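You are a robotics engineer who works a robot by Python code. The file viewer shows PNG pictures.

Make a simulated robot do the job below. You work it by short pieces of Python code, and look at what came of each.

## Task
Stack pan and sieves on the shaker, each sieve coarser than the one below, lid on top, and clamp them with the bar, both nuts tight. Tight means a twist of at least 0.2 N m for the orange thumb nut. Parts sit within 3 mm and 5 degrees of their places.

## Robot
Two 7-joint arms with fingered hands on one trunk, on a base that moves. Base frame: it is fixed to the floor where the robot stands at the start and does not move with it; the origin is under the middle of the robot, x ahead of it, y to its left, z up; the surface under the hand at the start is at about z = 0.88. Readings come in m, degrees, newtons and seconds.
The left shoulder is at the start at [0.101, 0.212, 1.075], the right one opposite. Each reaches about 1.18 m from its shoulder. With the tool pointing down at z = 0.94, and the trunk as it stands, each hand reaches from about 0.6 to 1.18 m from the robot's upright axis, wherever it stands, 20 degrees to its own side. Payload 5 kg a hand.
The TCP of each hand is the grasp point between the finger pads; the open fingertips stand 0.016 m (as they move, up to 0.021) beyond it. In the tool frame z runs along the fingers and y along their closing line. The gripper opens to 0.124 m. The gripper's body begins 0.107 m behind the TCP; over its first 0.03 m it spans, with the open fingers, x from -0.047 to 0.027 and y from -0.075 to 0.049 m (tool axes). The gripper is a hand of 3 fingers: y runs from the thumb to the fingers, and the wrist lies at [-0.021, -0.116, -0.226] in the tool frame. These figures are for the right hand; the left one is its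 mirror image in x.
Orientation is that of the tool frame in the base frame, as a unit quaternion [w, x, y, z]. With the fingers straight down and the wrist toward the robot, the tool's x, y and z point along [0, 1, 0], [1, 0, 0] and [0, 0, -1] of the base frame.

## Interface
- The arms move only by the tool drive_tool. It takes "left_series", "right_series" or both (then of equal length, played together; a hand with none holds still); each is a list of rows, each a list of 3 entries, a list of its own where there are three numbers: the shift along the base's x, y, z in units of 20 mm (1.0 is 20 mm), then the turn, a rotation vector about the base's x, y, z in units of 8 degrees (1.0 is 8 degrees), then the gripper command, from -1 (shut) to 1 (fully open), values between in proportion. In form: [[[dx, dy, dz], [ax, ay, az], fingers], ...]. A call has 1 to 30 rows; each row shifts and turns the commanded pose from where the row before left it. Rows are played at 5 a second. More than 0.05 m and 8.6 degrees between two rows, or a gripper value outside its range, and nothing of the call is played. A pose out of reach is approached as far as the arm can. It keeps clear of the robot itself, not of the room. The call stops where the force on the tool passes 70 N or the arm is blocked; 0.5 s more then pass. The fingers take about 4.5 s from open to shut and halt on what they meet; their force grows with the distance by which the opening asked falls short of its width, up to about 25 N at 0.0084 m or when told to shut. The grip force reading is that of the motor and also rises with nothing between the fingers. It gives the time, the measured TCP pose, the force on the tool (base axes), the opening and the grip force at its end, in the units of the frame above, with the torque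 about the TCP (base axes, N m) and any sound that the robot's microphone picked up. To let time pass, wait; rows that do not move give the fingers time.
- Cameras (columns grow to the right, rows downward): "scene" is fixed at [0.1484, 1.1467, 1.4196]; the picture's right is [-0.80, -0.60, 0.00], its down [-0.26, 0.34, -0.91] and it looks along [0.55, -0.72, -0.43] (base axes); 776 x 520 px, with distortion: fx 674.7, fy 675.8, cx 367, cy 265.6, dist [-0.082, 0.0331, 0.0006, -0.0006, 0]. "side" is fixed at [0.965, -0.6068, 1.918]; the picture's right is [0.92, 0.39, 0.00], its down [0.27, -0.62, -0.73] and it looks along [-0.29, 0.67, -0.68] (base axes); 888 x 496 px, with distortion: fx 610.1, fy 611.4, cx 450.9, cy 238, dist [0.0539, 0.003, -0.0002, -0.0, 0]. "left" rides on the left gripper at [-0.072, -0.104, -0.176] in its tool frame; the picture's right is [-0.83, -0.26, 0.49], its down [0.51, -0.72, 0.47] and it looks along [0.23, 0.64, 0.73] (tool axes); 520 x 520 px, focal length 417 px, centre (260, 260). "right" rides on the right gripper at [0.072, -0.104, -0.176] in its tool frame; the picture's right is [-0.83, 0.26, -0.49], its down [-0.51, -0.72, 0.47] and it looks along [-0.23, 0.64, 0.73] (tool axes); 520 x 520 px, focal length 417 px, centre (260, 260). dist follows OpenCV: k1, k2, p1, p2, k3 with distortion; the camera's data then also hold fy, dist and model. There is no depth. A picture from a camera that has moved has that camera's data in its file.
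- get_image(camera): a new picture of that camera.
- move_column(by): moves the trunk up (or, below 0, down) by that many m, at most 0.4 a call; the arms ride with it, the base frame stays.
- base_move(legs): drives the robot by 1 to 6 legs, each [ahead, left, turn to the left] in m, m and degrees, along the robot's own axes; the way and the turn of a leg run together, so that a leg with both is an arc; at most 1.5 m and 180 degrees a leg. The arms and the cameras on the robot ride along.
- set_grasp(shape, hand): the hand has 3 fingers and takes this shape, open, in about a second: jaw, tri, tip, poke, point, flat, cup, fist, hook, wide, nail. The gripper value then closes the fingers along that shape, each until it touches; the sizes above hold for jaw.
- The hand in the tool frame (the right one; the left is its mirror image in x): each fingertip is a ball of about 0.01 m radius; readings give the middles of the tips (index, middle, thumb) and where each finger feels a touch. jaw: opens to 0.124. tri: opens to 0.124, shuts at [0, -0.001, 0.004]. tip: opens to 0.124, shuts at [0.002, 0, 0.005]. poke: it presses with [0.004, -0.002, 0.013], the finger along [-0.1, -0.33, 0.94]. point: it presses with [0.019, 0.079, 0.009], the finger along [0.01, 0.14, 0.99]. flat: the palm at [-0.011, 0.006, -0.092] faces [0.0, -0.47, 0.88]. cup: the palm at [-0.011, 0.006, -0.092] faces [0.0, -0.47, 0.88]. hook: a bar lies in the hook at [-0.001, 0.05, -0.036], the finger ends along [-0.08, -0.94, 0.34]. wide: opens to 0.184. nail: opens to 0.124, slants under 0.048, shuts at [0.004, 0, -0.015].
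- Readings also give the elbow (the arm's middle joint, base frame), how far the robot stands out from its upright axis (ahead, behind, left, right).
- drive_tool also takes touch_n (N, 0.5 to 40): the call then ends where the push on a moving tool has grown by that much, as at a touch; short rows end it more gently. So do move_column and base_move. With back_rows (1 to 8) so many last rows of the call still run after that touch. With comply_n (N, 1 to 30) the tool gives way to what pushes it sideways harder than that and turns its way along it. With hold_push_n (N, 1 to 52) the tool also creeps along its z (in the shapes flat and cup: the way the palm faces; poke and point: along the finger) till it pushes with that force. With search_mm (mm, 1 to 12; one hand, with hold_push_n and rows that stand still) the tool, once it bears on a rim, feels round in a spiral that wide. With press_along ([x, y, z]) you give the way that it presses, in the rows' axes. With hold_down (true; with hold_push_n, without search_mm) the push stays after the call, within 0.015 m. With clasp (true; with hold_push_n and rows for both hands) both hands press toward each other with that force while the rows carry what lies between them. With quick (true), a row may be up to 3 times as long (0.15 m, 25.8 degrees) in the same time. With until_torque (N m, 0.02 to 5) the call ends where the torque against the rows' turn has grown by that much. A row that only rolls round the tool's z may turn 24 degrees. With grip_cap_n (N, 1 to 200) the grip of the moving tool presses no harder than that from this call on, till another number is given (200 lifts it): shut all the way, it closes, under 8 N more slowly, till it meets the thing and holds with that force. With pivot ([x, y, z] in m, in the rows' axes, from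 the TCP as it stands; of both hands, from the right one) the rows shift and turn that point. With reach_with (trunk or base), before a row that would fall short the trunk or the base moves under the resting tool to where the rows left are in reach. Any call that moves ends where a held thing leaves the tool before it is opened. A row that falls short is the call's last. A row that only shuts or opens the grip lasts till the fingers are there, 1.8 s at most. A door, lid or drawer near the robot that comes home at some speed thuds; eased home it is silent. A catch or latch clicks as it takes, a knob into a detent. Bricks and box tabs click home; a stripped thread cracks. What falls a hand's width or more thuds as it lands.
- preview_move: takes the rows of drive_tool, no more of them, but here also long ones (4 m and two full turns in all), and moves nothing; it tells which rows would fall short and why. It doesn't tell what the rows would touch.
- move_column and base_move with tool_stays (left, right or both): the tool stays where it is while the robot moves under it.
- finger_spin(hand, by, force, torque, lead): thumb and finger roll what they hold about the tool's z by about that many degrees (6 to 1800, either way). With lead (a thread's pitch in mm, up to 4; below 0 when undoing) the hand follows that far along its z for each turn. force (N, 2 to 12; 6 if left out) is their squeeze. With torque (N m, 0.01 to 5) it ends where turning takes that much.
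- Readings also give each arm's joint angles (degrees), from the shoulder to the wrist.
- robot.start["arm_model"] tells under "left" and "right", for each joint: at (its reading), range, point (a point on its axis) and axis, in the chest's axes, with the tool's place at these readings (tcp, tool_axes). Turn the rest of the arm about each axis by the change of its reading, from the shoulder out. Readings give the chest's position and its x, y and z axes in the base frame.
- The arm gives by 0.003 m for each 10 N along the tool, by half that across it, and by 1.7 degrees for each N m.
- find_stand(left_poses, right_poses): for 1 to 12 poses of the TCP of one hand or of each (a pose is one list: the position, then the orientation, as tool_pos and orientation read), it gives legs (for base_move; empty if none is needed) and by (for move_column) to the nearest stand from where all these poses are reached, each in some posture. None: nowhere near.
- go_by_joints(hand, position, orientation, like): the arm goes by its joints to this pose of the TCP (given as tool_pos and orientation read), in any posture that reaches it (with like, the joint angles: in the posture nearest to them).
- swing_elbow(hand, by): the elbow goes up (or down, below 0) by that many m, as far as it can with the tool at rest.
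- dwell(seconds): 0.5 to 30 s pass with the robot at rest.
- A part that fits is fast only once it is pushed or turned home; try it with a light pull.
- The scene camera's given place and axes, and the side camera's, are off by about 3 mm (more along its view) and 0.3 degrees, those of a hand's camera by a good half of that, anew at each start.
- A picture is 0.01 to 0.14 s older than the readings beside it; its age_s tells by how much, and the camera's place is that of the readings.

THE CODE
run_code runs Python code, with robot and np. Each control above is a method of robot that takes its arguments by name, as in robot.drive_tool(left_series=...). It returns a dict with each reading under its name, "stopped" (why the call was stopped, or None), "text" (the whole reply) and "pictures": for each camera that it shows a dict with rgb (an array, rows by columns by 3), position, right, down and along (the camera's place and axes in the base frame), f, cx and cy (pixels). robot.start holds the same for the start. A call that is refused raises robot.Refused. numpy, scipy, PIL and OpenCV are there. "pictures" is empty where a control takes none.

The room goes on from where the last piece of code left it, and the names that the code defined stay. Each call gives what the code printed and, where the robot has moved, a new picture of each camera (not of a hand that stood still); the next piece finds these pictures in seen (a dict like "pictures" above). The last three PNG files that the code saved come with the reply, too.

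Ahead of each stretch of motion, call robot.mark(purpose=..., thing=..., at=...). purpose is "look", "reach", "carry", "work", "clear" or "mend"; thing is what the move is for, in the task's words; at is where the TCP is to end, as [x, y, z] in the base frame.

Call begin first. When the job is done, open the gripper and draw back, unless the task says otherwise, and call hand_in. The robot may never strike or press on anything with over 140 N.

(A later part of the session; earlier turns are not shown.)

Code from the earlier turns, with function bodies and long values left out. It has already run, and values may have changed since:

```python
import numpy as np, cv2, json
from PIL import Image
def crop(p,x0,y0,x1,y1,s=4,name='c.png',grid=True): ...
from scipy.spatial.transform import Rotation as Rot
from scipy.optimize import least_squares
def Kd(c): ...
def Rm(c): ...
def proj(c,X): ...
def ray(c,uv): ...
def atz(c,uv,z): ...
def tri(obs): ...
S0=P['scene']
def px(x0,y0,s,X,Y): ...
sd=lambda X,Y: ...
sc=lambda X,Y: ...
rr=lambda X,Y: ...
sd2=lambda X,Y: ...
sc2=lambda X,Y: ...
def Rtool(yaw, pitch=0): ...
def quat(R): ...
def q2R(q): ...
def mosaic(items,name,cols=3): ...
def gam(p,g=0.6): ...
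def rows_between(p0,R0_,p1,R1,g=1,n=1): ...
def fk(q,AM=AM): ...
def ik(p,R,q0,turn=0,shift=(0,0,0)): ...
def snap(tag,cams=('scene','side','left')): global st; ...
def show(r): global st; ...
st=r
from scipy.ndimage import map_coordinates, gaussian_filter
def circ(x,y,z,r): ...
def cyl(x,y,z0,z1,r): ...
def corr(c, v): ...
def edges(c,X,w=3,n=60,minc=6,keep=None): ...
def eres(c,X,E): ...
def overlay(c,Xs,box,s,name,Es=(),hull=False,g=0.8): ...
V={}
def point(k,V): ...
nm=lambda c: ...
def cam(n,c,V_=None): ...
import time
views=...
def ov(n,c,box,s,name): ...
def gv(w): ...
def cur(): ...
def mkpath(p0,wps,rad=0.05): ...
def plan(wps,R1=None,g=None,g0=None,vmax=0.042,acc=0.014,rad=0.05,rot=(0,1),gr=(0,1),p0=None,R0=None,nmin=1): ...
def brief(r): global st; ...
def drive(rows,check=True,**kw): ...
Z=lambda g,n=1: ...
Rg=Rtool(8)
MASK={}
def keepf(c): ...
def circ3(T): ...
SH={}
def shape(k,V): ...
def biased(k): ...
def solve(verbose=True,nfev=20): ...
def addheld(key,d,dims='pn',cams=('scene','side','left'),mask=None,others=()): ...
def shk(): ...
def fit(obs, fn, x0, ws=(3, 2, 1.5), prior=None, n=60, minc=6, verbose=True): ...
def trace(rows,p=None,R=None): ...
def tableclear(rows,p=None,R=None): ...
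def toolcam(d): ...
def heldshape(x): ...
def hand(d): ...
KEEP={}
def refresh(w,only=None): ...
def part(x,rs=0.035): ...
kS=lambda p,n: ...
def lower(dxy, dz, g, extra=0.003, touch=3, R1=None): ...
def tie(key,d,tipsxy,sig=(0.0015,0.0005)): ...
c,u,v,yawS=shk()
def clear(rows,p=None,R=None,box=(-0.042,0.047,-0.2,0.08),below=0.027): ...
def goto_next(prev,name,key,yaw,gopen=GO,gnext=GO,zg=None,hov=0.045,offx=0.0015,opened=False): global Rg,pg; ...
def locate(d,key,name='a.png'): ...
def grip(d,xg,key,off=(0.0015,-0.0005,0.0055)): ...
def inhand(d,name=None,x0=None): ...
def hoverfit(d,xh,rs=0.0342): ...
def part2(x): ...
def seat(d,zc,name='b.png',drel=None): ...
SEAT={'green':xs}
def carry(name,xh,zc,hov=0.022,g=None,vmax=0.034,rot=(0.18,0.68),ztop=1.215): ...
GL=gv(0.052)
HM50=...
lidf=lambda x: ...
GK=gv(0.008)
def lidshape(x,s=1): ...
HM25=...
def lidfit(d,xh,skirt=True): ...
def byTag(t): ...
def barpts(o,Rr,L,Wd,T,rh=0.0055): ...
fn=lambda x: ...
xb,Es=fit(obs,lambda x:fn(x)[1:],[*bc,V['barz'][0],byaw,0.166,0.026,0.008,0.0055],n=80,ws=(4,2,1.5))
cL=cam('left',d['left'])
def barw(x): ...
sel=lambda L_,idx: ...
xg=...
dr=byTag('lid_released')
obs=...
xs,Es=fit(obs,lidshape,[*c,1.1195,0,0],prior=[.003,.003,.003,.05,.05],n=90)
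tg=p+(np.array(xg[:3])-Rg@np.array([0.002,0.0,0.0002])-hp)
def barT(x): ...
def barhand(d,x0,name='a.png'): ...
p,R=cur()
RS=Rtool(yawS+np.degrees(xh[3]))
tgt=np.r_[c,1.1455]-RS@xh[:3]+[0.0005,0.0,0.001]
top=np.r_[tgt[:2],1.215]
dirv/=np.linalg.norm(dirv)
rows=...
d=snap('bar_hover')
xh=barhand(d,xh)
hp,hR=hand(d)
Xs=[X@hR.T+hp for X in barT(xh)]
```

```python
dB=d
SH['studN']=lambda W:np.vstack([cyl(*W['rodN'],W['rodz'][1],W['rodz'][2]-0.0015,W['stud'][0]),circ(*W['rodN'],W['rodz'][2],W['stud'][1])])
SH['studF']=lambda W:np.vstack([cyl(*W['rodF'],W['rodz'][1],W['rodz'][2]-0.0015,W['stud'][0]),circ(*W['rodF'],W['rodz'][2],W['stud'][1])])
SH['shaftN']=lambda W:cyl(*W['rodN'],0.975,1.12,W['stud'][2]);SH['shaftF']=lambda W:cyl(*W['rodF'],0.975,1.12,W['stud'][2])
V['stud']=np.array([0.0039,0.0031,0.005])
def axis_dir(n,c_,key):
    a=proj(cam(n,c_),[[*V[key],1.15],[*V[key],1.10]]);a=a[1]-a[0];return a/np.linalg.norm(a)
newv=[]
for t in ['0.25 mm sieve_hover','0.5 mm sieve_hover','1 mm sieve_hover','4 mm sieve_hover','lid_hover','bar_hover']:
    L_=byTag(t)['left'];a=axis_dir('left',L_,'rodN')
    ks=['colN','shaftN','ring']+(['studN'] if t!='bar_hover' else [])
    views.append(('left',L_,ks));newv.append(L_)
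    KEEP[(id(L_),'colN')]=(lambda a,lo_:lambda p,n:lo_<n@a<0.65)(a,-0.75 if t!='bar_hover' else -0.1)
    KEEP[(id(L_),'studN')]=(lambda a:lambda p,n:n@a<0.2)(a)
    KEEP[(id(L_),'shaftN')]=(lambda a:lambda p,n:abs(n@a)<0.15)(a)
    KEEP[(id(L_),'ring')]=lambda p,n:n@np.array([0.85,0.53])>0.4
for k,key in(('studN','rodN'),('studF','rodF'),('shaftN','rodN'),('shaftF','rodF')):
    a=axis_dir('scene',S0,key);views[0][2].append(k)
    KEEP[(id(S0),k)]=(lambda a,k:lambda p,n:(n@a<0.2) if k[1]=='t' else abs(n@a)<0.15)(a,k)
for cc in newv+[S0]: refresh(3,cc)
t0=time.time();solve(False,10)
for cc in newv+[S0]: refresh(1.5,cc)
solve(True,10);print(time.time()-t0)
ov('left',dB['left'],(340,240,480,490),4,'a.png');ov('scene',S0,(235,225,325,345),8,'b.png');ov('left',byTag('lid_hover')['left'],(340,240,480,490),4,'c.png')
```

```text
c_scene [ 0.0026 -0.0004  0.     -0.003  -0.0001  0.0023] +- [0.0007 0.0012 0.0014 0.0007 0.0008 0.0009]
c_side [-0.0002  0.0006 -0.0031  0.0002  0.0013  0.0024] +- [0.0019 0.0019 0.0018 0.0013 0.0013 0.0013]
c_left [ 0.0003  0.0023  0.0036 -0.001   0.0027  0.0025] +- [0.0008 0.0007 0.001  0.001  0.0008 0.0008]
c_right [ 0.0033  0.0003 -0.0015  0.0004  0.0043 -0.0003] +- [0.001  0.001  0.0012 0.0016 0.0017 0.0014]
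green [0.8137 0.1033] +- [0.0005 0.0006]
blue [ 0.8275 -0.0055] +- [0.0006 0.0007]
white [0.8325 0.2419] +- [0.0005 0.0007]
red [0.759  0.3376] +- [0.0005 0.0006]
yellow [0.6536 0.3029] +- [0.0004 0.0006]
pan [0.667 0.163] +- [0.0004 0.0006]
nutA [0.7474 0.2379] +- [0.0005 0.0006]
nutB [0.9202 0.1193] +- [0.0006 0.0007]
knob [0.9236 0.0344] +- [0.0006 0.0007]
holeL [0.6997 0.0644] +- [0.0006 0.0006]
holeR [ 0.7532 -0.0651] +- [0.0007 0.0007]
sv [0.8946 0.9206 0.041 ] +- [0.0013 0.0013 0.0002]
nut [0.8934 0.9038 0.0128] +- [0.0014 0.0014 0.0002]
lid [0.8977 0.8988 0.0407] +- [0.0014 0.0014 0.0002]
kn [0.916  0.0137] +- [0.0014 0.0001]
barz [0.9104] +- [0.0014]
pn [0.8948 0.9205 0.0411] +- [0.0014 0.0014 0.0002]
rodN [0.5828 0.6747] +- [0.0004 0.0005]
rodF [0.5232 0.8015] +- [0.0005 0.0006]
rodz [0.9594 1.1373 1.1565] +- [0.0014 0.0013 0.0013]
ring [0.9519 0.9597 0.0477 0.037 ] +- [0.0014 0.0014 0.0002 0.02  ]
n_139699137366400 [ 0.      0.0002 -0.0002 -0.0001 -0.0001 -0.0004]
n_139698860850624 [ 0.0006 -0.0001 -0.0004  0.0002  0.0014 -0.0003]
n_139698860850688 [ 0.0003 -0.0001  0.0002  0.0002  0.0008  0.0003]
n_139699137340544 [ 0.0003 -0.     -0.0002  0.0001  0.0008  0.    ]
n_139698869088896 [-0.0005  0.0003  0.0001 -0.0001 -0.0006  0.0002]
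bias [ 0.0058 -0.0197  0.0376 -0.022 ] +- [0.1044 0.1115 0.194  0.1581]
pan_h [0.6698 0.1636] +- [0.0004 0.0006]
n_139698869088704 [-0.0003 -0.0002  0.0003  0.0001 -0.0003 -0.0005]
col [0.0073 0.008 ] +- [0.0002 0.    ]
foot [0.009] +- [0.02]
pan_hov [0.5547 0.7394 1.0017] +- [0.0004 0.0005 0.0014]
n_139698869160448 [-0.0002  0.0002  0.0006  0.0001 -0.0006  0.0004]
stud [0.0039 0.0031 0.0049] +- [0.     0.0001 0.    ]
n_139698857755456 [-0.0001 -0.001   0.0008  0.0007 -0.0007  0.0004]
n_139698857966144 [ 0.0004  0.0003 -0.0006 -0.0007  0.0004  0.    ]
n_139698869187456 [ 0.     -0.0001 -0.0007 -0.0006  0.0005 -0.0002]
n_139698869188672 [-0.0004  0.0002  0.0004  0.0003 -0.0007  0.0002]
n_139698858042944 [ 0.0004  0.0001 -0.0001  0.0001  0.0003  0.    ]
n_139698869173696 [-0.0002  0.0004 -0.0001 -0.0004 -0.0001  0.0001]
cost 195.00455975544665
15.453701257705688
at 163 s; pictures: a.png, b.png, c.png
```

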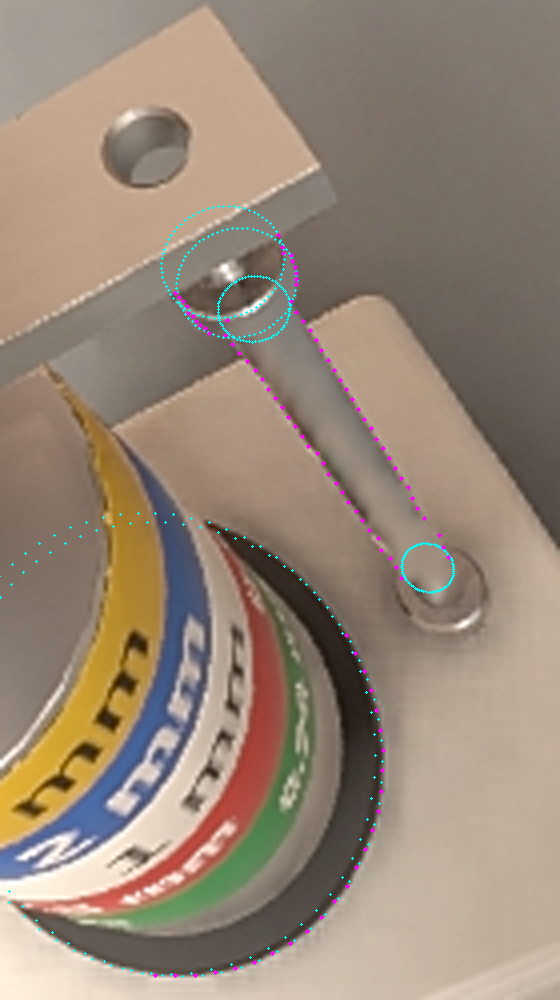

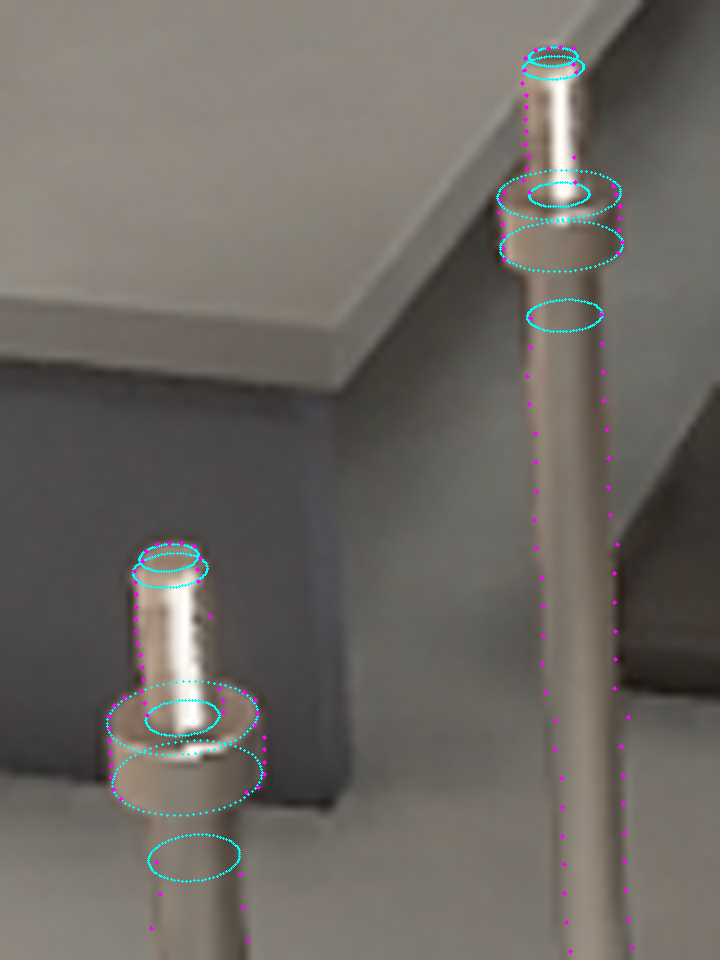

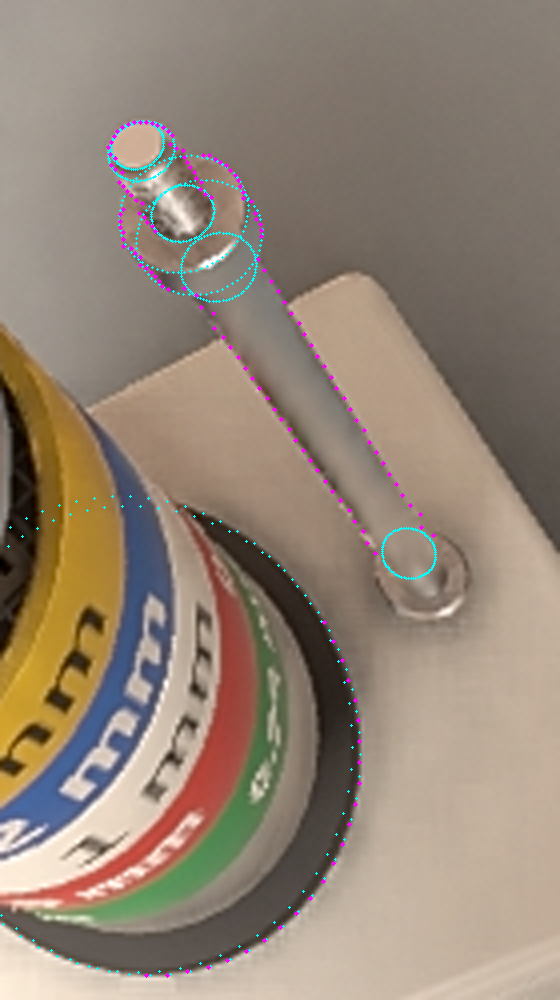

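```python
c,u,v,yawS=shk()
def barfit(d,x0,pobs=(),studs=False):
    cL,cS,cD=cam('left',d['left']),cam('scene',d['scene']),cam('side',d['side'])
    x=np.array(x0,float)
    if pobs:
        x=least_squares(lambda y:np.concatenate([proj(cc,f(barw(y)))[0]-uv for cc,f,uv in pobs]+[(y-x)/np.array([.01,.01,.01,.1,.1,.1])]),x).x;print('points',x)
    kL=lambda p,n:p[0]>300 or (p[0]<150 and p[1]>410+(p[0]-120)*0.72)
    q=proj(cS,x[:3])[0]
    kS=lambda p,n:(p[1]>q[1]+19) or (n[0]<0 and p[1]<q[1]-7)
    obs=[(cL,kL,[0,1,5]),(cS,kS,[0,1]),(cD,None,[0])]
    for w in(2,1.5,1.5):
        Xs=barw(x);Es=[[edges(cc,Xs[i],w=w,n=200,keep=k,minc=4) for i in idx] for cc,k,idx in obs]
        def f(y):
            Xs=barw(y);r=[]
            for (cc,k,idx),El in zip(obs,Es):
                for i,E in zip(idx,El):
                    if len(E): e=eres(cc,Xs[i],E)/0.4;r.append(np.sign(e)*np.sqrt(np.log1p(e*e))*0.5)
            r+=[(proj(cc,g(Xs))[0]-uv)/0.4 for cc,g,uv in pobs]
            return np.concatenate(r)
        s=least_squares(f,x,x_scale='jac');x=s.x
    Xs=barw(x);print(x[:3],np.degrees(x[3:]),np.sqrt(np.diag(np.linalg.inv(s.jac.T@s.jac))))
    Rr=Rot.from_euler('z',x[3]).as_matrix()@Rot.from_rotvec([x[4],x[5],0]).as_matrix()
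    out=[]
    for sgn,k in((1,'rodF'),(-1,'rodN')):
        h=x[:3]+Rr@np.array([0,sgn*0.07,-0.008]);e=h-np.r_[V[k],V['rodz'][2]];out.append(e);print(k,'hole bottom - stud top: u %.4f v %.4f z %.4f'%(e@u,e@v,e[2]))
    overlay(cL,Xs,(110,230,440,460),3.5,'a.png',Es[0]);overlay(cS,Xs,(220,190,340,340),7,'b.png',Es[1]);overlay(cD,Xs,(485,45,535,120),12,'c.png',Es[2])
    return x,out
cL,cS,cD=cam('left',d['left']),cam('scene',d['scene']),cam('side',d['side'])
s3=lambda X,Y:np.array(px(220,190,7,X,Y));l3=lambda X,Y:np.array(px(200,220,4,X,Y))
# box corner index: a(-,+) b(-,+) z(0,-T)
pobs=[(cS,lambda X:X[0][6],s3(115,638)),(cS,lambda X:X[0][2],s3(325,652)),(cS,lambda X:X[0][7],s3(121,711)),(cS,lambda X:X[0][3],s3(330,730)),(cS,lambda X:X[2].mean(0),s3(256,594)),(cS,lambda X:X[0][4],s3(538,146)),
(cL,lambda X:X[0][4],l3(769,86)),(cL,lambda X:X[0][0],l3(880,247)),(cL,lambda X:X[3].mean(0),l3(707,228)),(cD,lambda X:X[2].mean(0),np.array(px(485,45,12,257,209)))]
x,er=barfit(d,[*c,1.173,np.radians(yawS),0,0],pobs)
```

```text
points [0.5512 0.7373 1.1744 0.447  0.0085 0.0261]
[0.5512 0.7373 1.1744] [25.5825  0.5752  1.642 ] [0.0001 0.0001 0.0002 0.0013 0.002  0.0063]
rodF hole bottom - stud top: u -0.0027 v -0.0000 z 0.0106
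rodN hole bottom - stud top: u -0.0017 v 0.0001 z 0.0092
at 163 s; pictures: a.png, b.png, c.png
```

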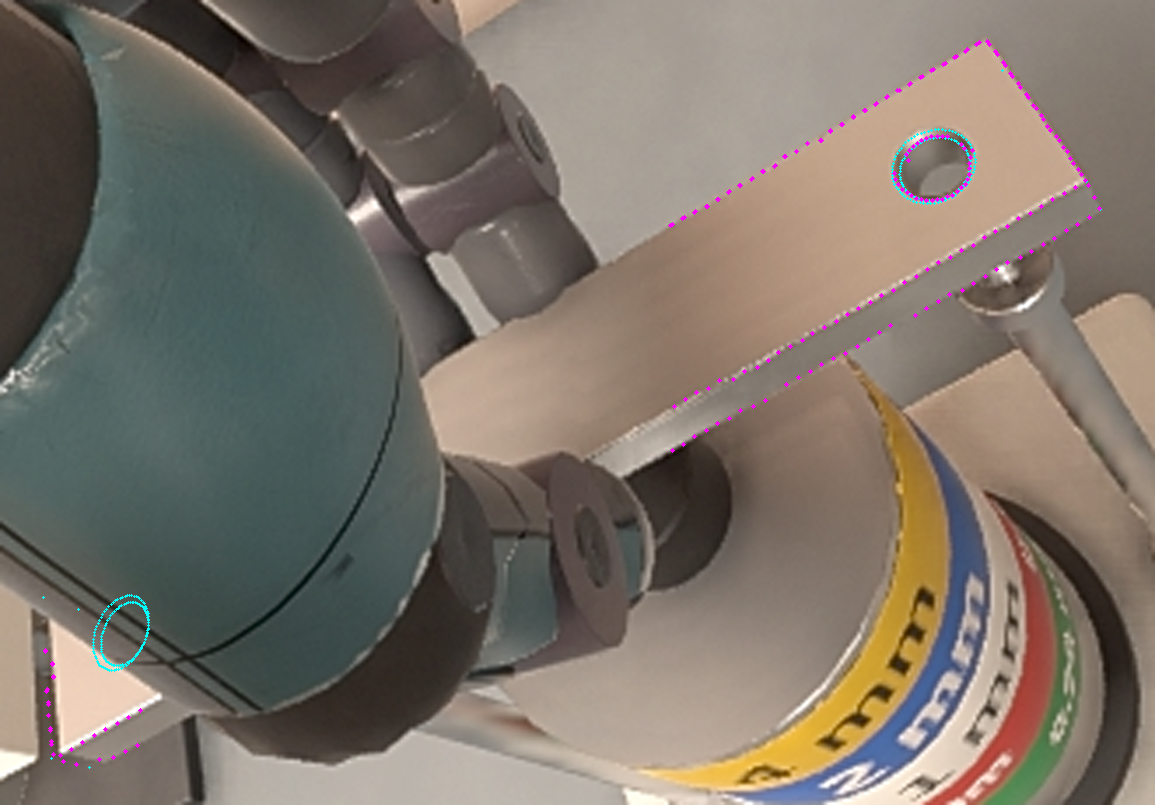

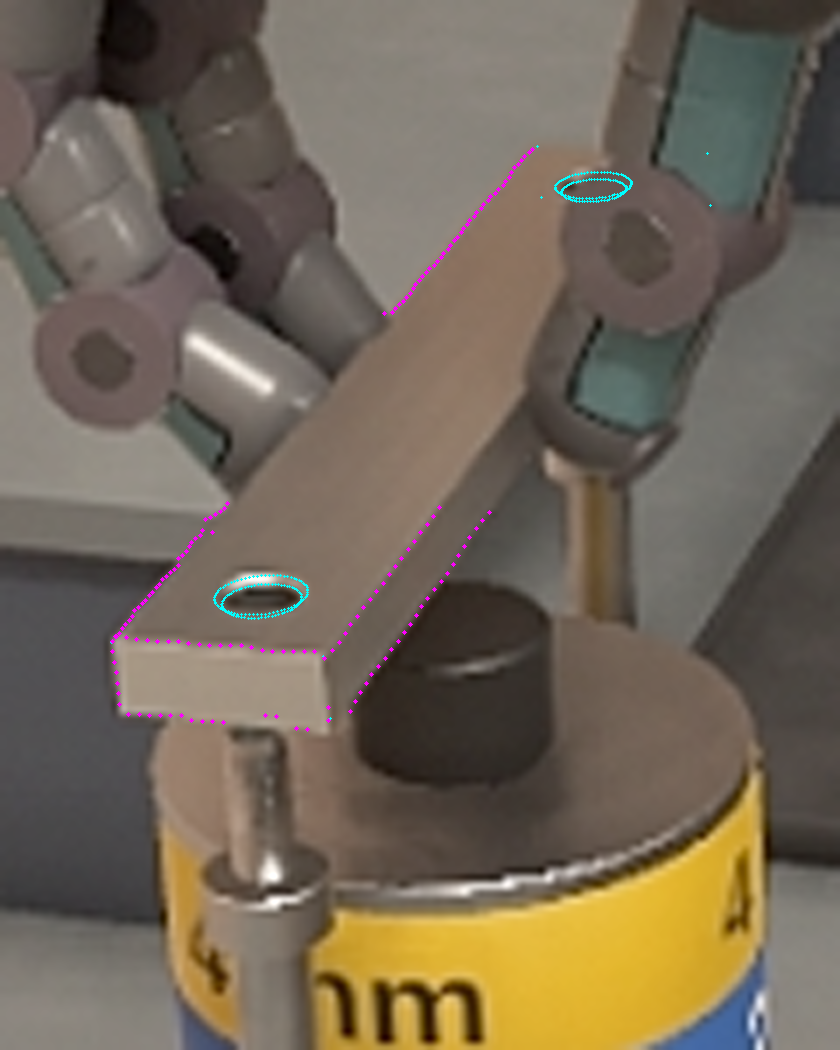

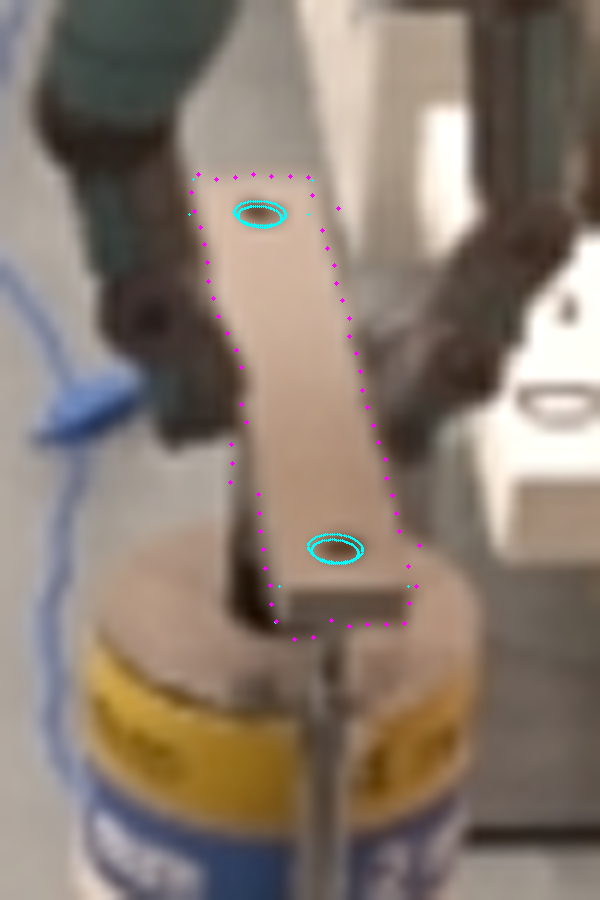

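```python
def nudge(dp,rv=(0,0,0),g=None,n=2,**kw):
    return drive([[(np.array(dp)/n/0.02).tolist(),(np.array(rv)/n/8).tolist(),g]]*n,check=False,**kw)
def regleft(d,ks=('colN','shaftN','ring'),collo=-0.1):
    # per-picture pose of the hand camera from the shaker's fixed parts
    L_=d['left'];key='n_%d'%id(L_);V.pop(key,None);a=axis_dir('left',L_,'rodN');y=np.zeros(6)
    K={'colN':lambda p,n:collo<n@a<0.65,'shaftN':lambda p,n:abs(n@a)<0.15,'ring':lambda p,n:n@np.array([0.85,0.53])>0.4,'studN':lambda p,n:n@a<0.2}
    for w in(3,1.5):
        cc=corr(L_,V['c_left']+y);Es=[edges(cc,shape(k,V),w=w,n=70,keep=K[k]) for k in ks]
        def f(y):
            cc=corr(L_,V['c_left']+y);e=np.concatenate([eres(cc,shape(k,V),E) for k,E in zip(ks,Es) if len(E)])/0.4
            return np.r_[np.sign(e)*np.sqrt(np.log1p(e*e))*0.5,y/np.array([.0005,.0005,.0005,.001,.001,.001])]
        y=least_squares(f,y,x_scale='jac').x
    NP[id(L_)]=y;print('  cam fix',y)
NP={}
def cam(n,c,V_=None): 
    V_=V_ or V
    v=V_['c_'+n];k='n_%d'%id(c)
    if k in V_: v=v+V_[k]
    elif id(c) in NP: v=v+NP[id(c)]
    return corr(c,v)
def moved(d0,d1,x):
    p0,R0_=hand(d0);p1,R1_=hand(d1);y=np.array(x).copy();y[:3]=p1+R1_@R0_.T@(x[:3]-p0)
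    rv=Rot.from_matrix(R1_@R0_.T).as_rotvec();y[3]+=rv[2];y[4]+=rv@u;y[5]+=rv@v;return y
nudge(0.0017*u+[0,0,-0.006],-0.5*u-0.5*v+[0,0,-0.4],GK);d1=snap('bar_hover2');regleft(d1)
x0=moved(d,d1,x);print(x0);x,er=barfit(d1,x0);d=d1
```

```text
t 164.2 p [0.556, 0.7351, 1.1686] yaw 24.4 z [ 0.01   0.001 -1.   ] F [0.3, 0.6, -1.1] T [-0.02, 0.02, -0.03] w 0.0232 f 17.9 stopped None
  tips [[-0.0081, 0.0203, 0.0037], [0.0146, 0.0203, 0.0038], [0.0, -0.021, 0.0032]] q [-20.2, 75.9, 113.5, 85.6, 64.2, -106.7, 6.4] el [0.1833, 0.6101, 1.0408]
  > left_touch: [[-0.0087, 0.0126, 0.0037], [0.0146, 0.0129, 0.0039], [0.0005, -0.0128, 0.0029]]
  > left joints allow a turn about the tool's z of: [50.0, -50.0]
  cam fix [ 0.0003  0.0005 -0.0005 -0.0013  0.0007 -0.    ]
[0.5534 0.7381 1.1702 0.4397 0.0006 0.0159]
[0.5534 0.7377 1.1691] [25.4951  0.5071  2.1976] [0.0002 0.0001 0.0003 0.0024 0.0039 0.0104]
rodF hole bottom - stud top: u -0.0005 v -0.0006 z 0.0053
rodN hole bottom - stud top: u 0.0002 v -0.0005 z 0.0040
at 164 s; pictures: scene, left, side, a.png, b.png, c.png
```

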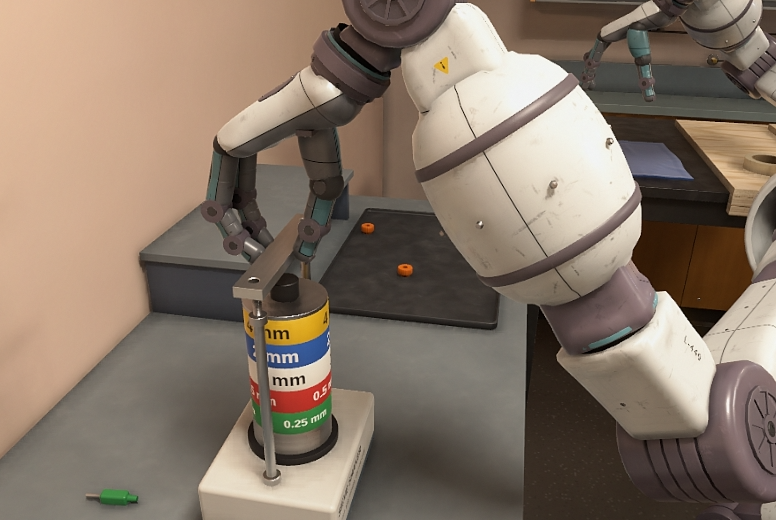

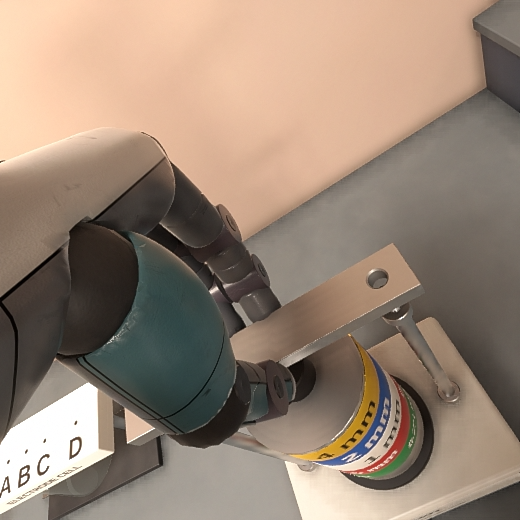

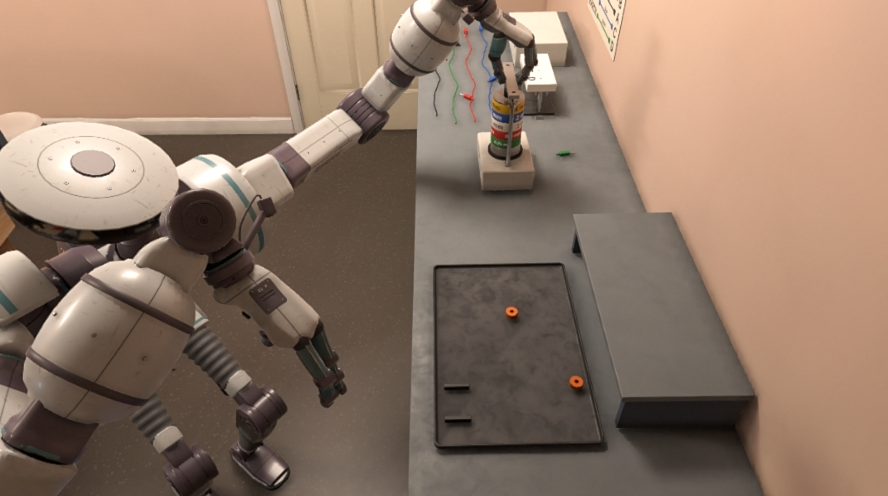

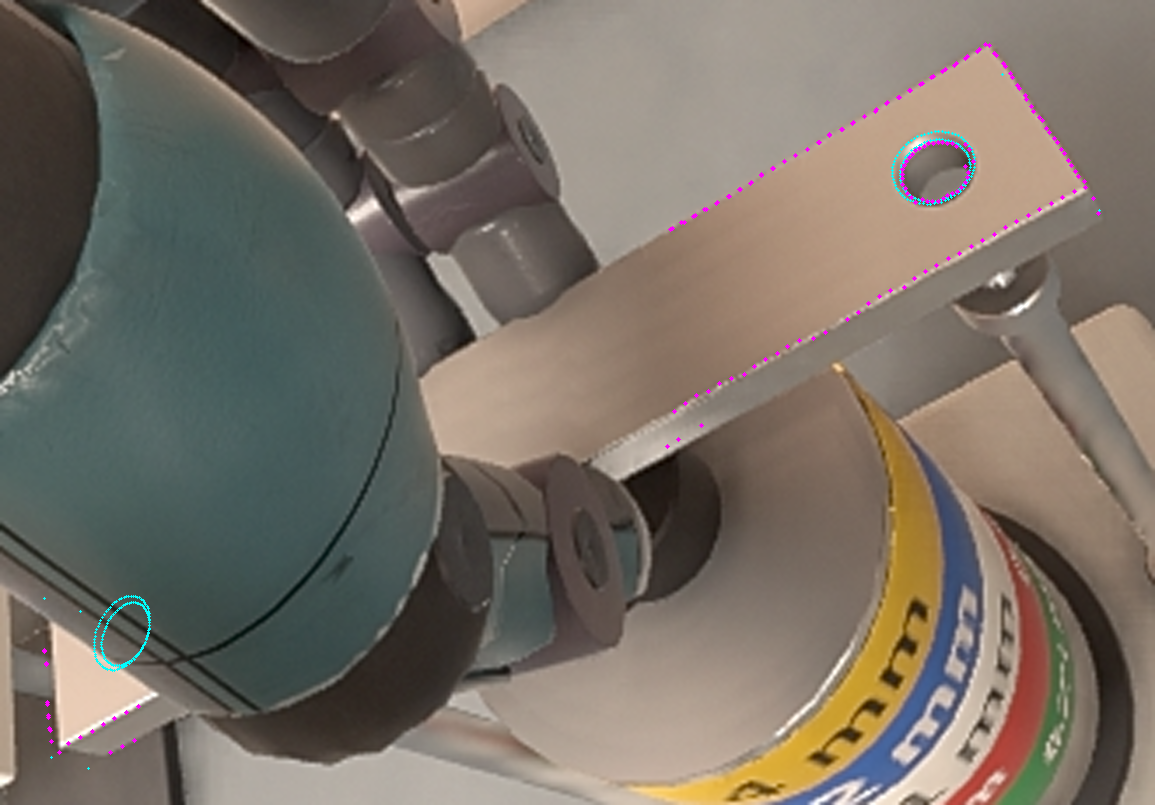

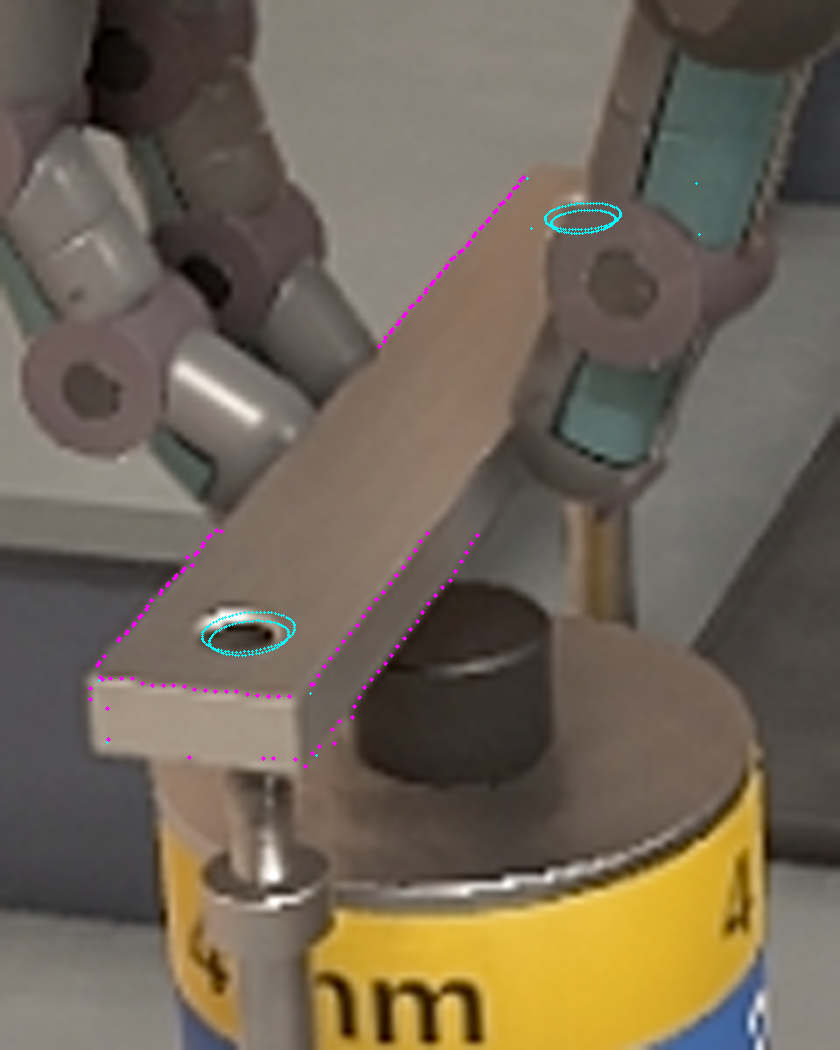

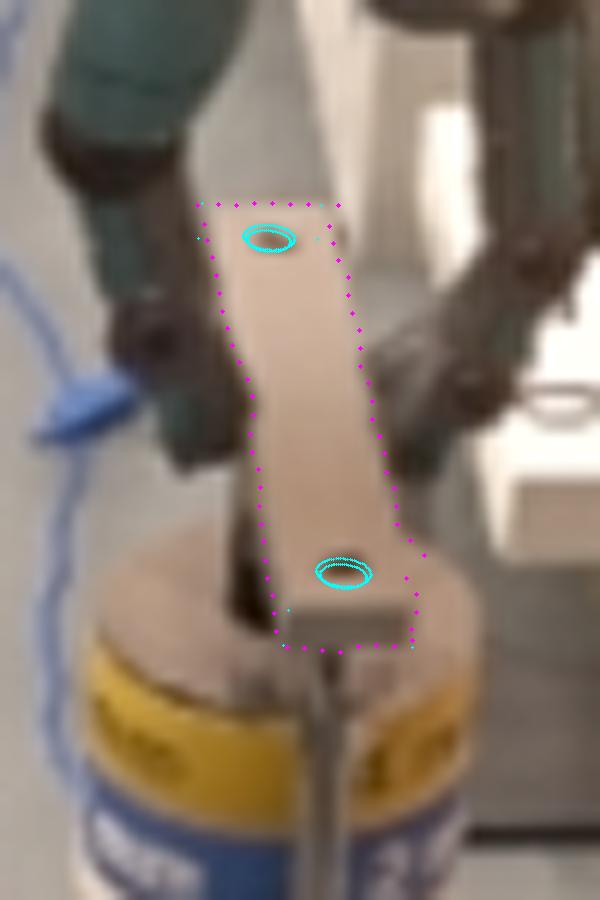

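```python
cL,cS,cD=cam('left',d['left']),cam('scene',d['scene']),cam('side',d['side'])
l4=lambda X,Y:np.array(px(110,230,3.5,X,Y));d4=lambda X,Y:np.array(px(485,45,12,X,Y))
def barP(y,loc):
    Rr=Rot.from_euler('z',y[3]).as_matrix()@Rot.from_rotvec([y[4],y[5],0]).as_matrix()
    return np.array(y[:3])+Rr@(np.array(loc)*[1,1,y[6]])
a_,b_=0.0129,0.0848
def barptfit(po,x0):
    s=least_squares(lambda y:np.concatenate([proj(cc,barP(y,loc))[0]-uv for cc,loc,uv in po]+[[(y[6]-0.009)/0.002]]),np.r_[x0[:6],0.009],x_scale='jac');y=s.x
    print(y[:3],np.degrees(y[3:6]),y[6],np.round(s.fun,1))
    for sgn,k in((1,'rodF'),(-1,'rodN')):
        e=barP(y,(0,sgn*0.07,-1))-np.r_[V[k],V['rodz'][2]];print(k,'hole bottom - stud top: u %.4f v %.4f z %.4f'%(e@u,e@v,e[2]))
    return y
po=[(cS,(a_,b_,0),s3(90,678)),(cS,(-a_,b_,0),s3(301,696)),(cS,(a_,b_,-1),s3(96,749)),(cS,(-a_,b_,-1),s3(306,771)),(cS,(0,.07,0),s3(239,629)),(cS,(a_,-b_,0),s3(532,168)),
(cL,(a_,-b_,0),l4(988,45)),(cL,(-a_,-b_,0),l4(1086,187)),(cL,(-a_,-b_,-1),l4(1101,219)),(cL,(0,-.07,0),l4(936,170)),(cL,(-a_,b_,0),l4(61,745)),(cD,(0,.07,0),d4(270,240)),(cD,(0,-.07,0),d4(342,570))]
y=barptfit(po,x)
```

```text
[0.5538 0.7376 1.169 ] [24.7086  0.1957 -0.6612] 0.009367914119629716 [-0.1 -0.1 -0.5  0.7 -0.1 -0.1 -0.5  0.2 -0.   0.7  0.2  0.5  0.5 -0.4  0.5 -0.1  0.4 -0.4 -0.1 -0.3 -1.2  0.9  0.4  0.  -0.1  0.2  0.2]
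rodF hole bottom - stud top: u 0.0012 v -0.0008 z 0.0034
rodN hole bottom - stud top: u 0.0001 v -0.0007 z 0.0029
at 164 s; pictures: none, as the robot has not moved
```

```python
dl=(-0.0004*u+0.0004*v)
rows=[[[dl[0]/0.02,dl[1]/0.02,-0.1],[0,0,0.15/8],GK]]+[[[0,0,-0.1],[0,0,0],GK]]*2+[[[0,0,-0.15],[0,0,0],GK]]*4+[[[0,0,-0.085],[0,0,0],GK]]*4
z0=st['left_tool_pos'][2];drive(rows,check=False,touch_n=4);print(z0-st['left_tool_pos'][2]);d=snap('bar_down')
crop(d['scene'],220,200,340,350,7,'b.png');crop(gam(d['left'],0.9),300,220,450,340,6,'a.png')
```

```text
t 167.1 p [0.5562, 0.7362, 1.1465] yaw 24.5 z [ 0.012 -0.    -1.   ] F [-0.8, 0.3, 0.4] T [0.04, 0.04, 0.01] w 0.0231 f 17.6 stopped stopped in row 11 (left hand): the force on the tool changed by as much as was asked; the commanded pose now lies on the row's line, as far along as the tool got
  tips [[-0.0081, 0.0203, 0.0037], [0.0146, 0.0203, 0.0038], [0.0, -0.021, 0.0032]] q [-22.8, 73.5, 113.0, 87.3, 66.3, -103.9, 7.6] el [0.1677, 0.6115, 1.0324]
  > left_touch: [[-0.0071, 0.0128, 0.0047], [0.0155, 0.0125, 0.0037], [-0.0001, -0.0126, 0.0031]]
  > left joints allow a turn about the tool's z of: [60.0, -60.0]
  > stopped in row 11 (left hand): the force on the tool changed by as much as was asked; the commanded pose now lies on the row's line, as far along as the tool got
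0.02210000000000001
at 167 s; pictures: scene, left, side, b.png, a.png
```

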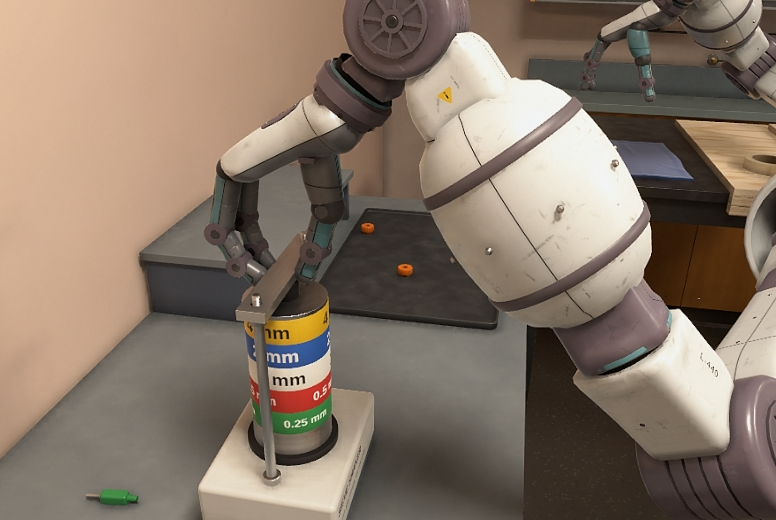

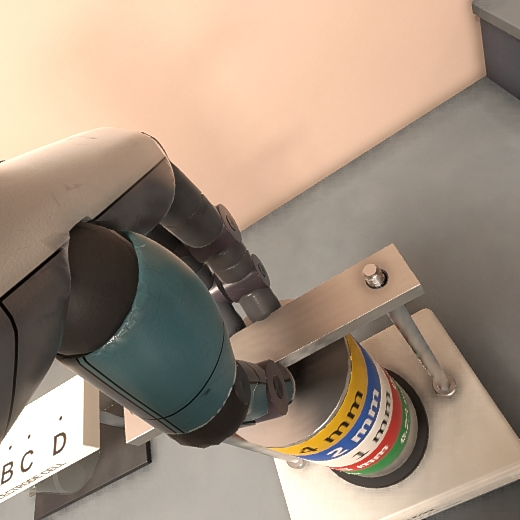

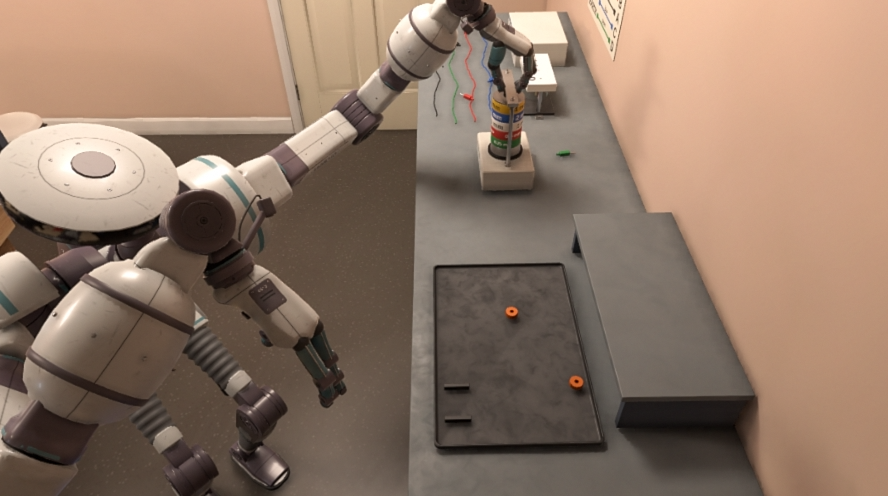

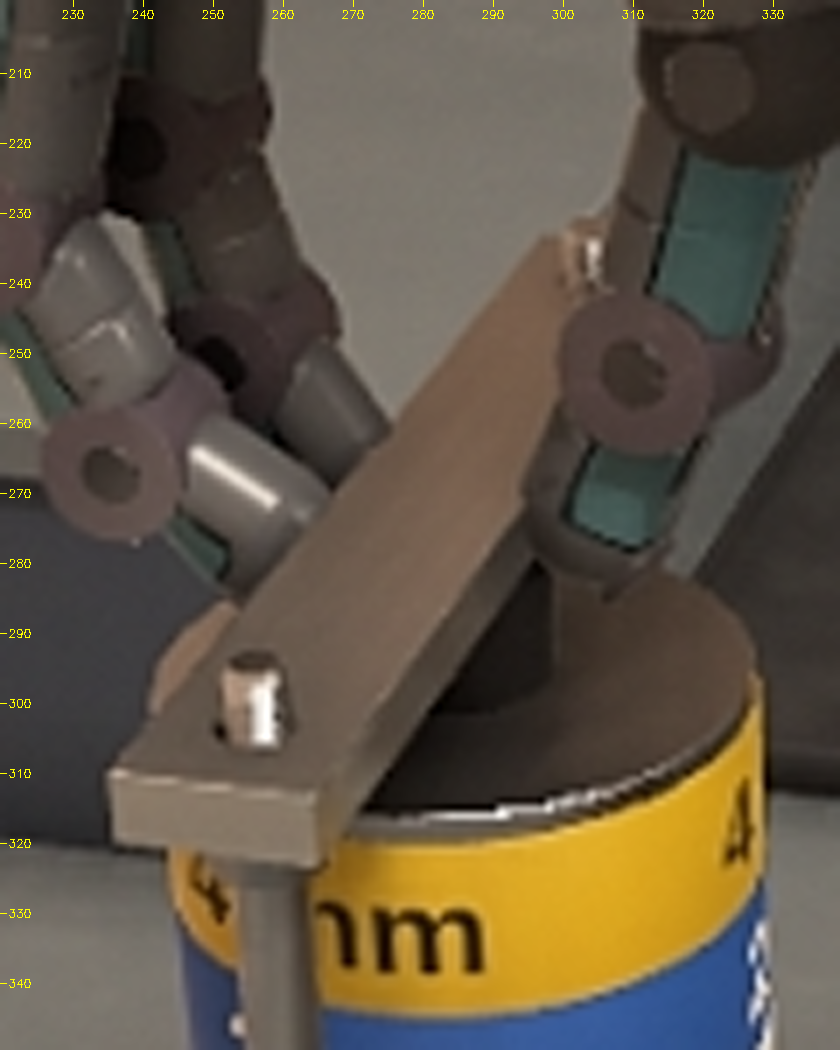

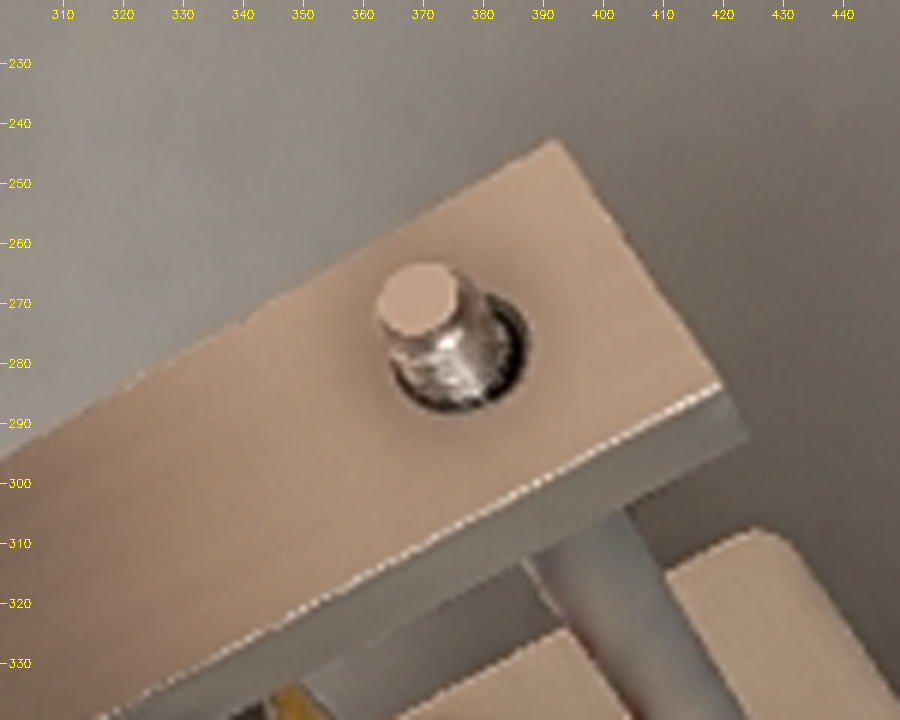

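```python
for t in['green_down','red_down','0.25 mm sieve_hover']:
    l=byTag(t);cc=cam('left',l['left']);g_=l['left']['rgb'].astype(float).mean(2)
    zs=np.arange(1.139,1.150,0.00005);w_=cc['position'][:2]-V['rodN'];a0=np.arctan2(w_[1],w_[0]);out=[]
    for da in(-0.7,-0.4,0.4,0.7):
        uv=proj(cc,[[*(V['rodN']+0.0036*np.array([np.cos(a0+da),np.sin(a0+da)])),z] for z in zs])
        s=map_coordinates(g_,[uv[:,1],uv[:,0]],order=1);s=s-gaussian_filter(s,30)
        ps=np.arange(0.0009,0.003,0.00001);out.append(ps[np.argmax([abs((s*np.exp(2j*np.pi*zs/p_)).sum()) for p_ in ps])]*1000)
    print(t,np.round(out,2))
nutf=lambda x:[cyl(x[0],x[1],x[2],x[3],x[4]),circ(x[0],x[1],x[3],x[5])]
NUT={}
ims=[]
for k,ts in(('nutA',['red_above','red_grip','white_above','white_grip','yellow_above','yellow_grip']),('nutB',['red_above','red_grip','pan_grip','white_grip','blue_above','blue_grip'])):
    obs=[(cam('left',byTag(t)['left']),None) for t in ts]
    xn,Es=fit(obs,nutf,[*V[k],0.8934,0.9038,0.0128,0.004]);NUT[k]=xn
    row=[]
    for (cc,_),E in list(zip(obs,Es))[1::2]:
        q=proj(cc,[*xn[:2],0.899])[0].round();q=np.clip(q,45,475);row.append(overlay(cc,nutf(xn),(q[0]-45,q[1]-45,q[0]+45,q[1]+45),5,None,[],g=0.7))
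    ims.append(np.hstack(row))
Image.fromarray(np.vstack(ims)).save('a.png')
for k in('rodN','rodF'):
    for yw in(0,25,45):
        q,e,el=ik([*V[k],1.175],Rtool(yw),st['left_joint angles']);print(k,yw,np.round(q),round(e,1),el)
```

```text
green_down [2.15 1.25 2.99 2.98]
red_down [2.95 1.23 1.22 1.21]
0.25 mm sieve_hover [1.27 1.26 1.91 1.27]
fit [0.7474 0.238  0.8918 0.9024 0.0128 0.0042] +- [0.0001 0.0001 0.0002 0.0002 0.0001 0.0001] n [[60, 30], [59, 31], [59, 39], [46, 44], [57, 23], [56, 25]] med [[0.37, 0.57], [0.63, 0.81], [0.36, 0.43], [0.7, 1.08], [0.59, 0.69], [0.46, 0.58]]
fit [0.9214 0.1196 0.8929 0.9033 0.013  0.0041] +- [0.0001 0.0001 0.0002 0.0001 0.0001 0.0001] n [[54, 17], [46, 18], [60, 15], [46, 16], [60, 22], [59, 24]] med [[1.17, 1.2], [0.18, 0.14], [0.29, 0.11], [1.23, 1.3], [0.25, 0.29], [0.31, 0.53]]
rodN 0 [ -37.   77.  125.   84.   84. -102.   -7.] 0.0 [0.1824 0.6101 1.0721]
rodN 25 [ -40.   76.  125.   91.   71. -103.   17.] 0.0 [0.1721 0.6111 1.0733]
rodN 45 [ -45.   76.  128.   95.   62. -108.   36.] 0.0 [0.1757 0.6106 1.0841]
rodF 0 [ -37.   78.  134.   66.   75. -108.  -26.] 0.0 [0.1907 0.6091 1.0786]
rodF 25 [ -38.   75.  130.   76.   66. -103.   -1.] 0.0 [0.1618 0.6118 1.0698]
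rodF 45 [ -41.   74.  129.   81.   58. -105.   18.] 0.0 [0.1534 0.6123 1.0737]
at 167 s; pictures: a.png
```

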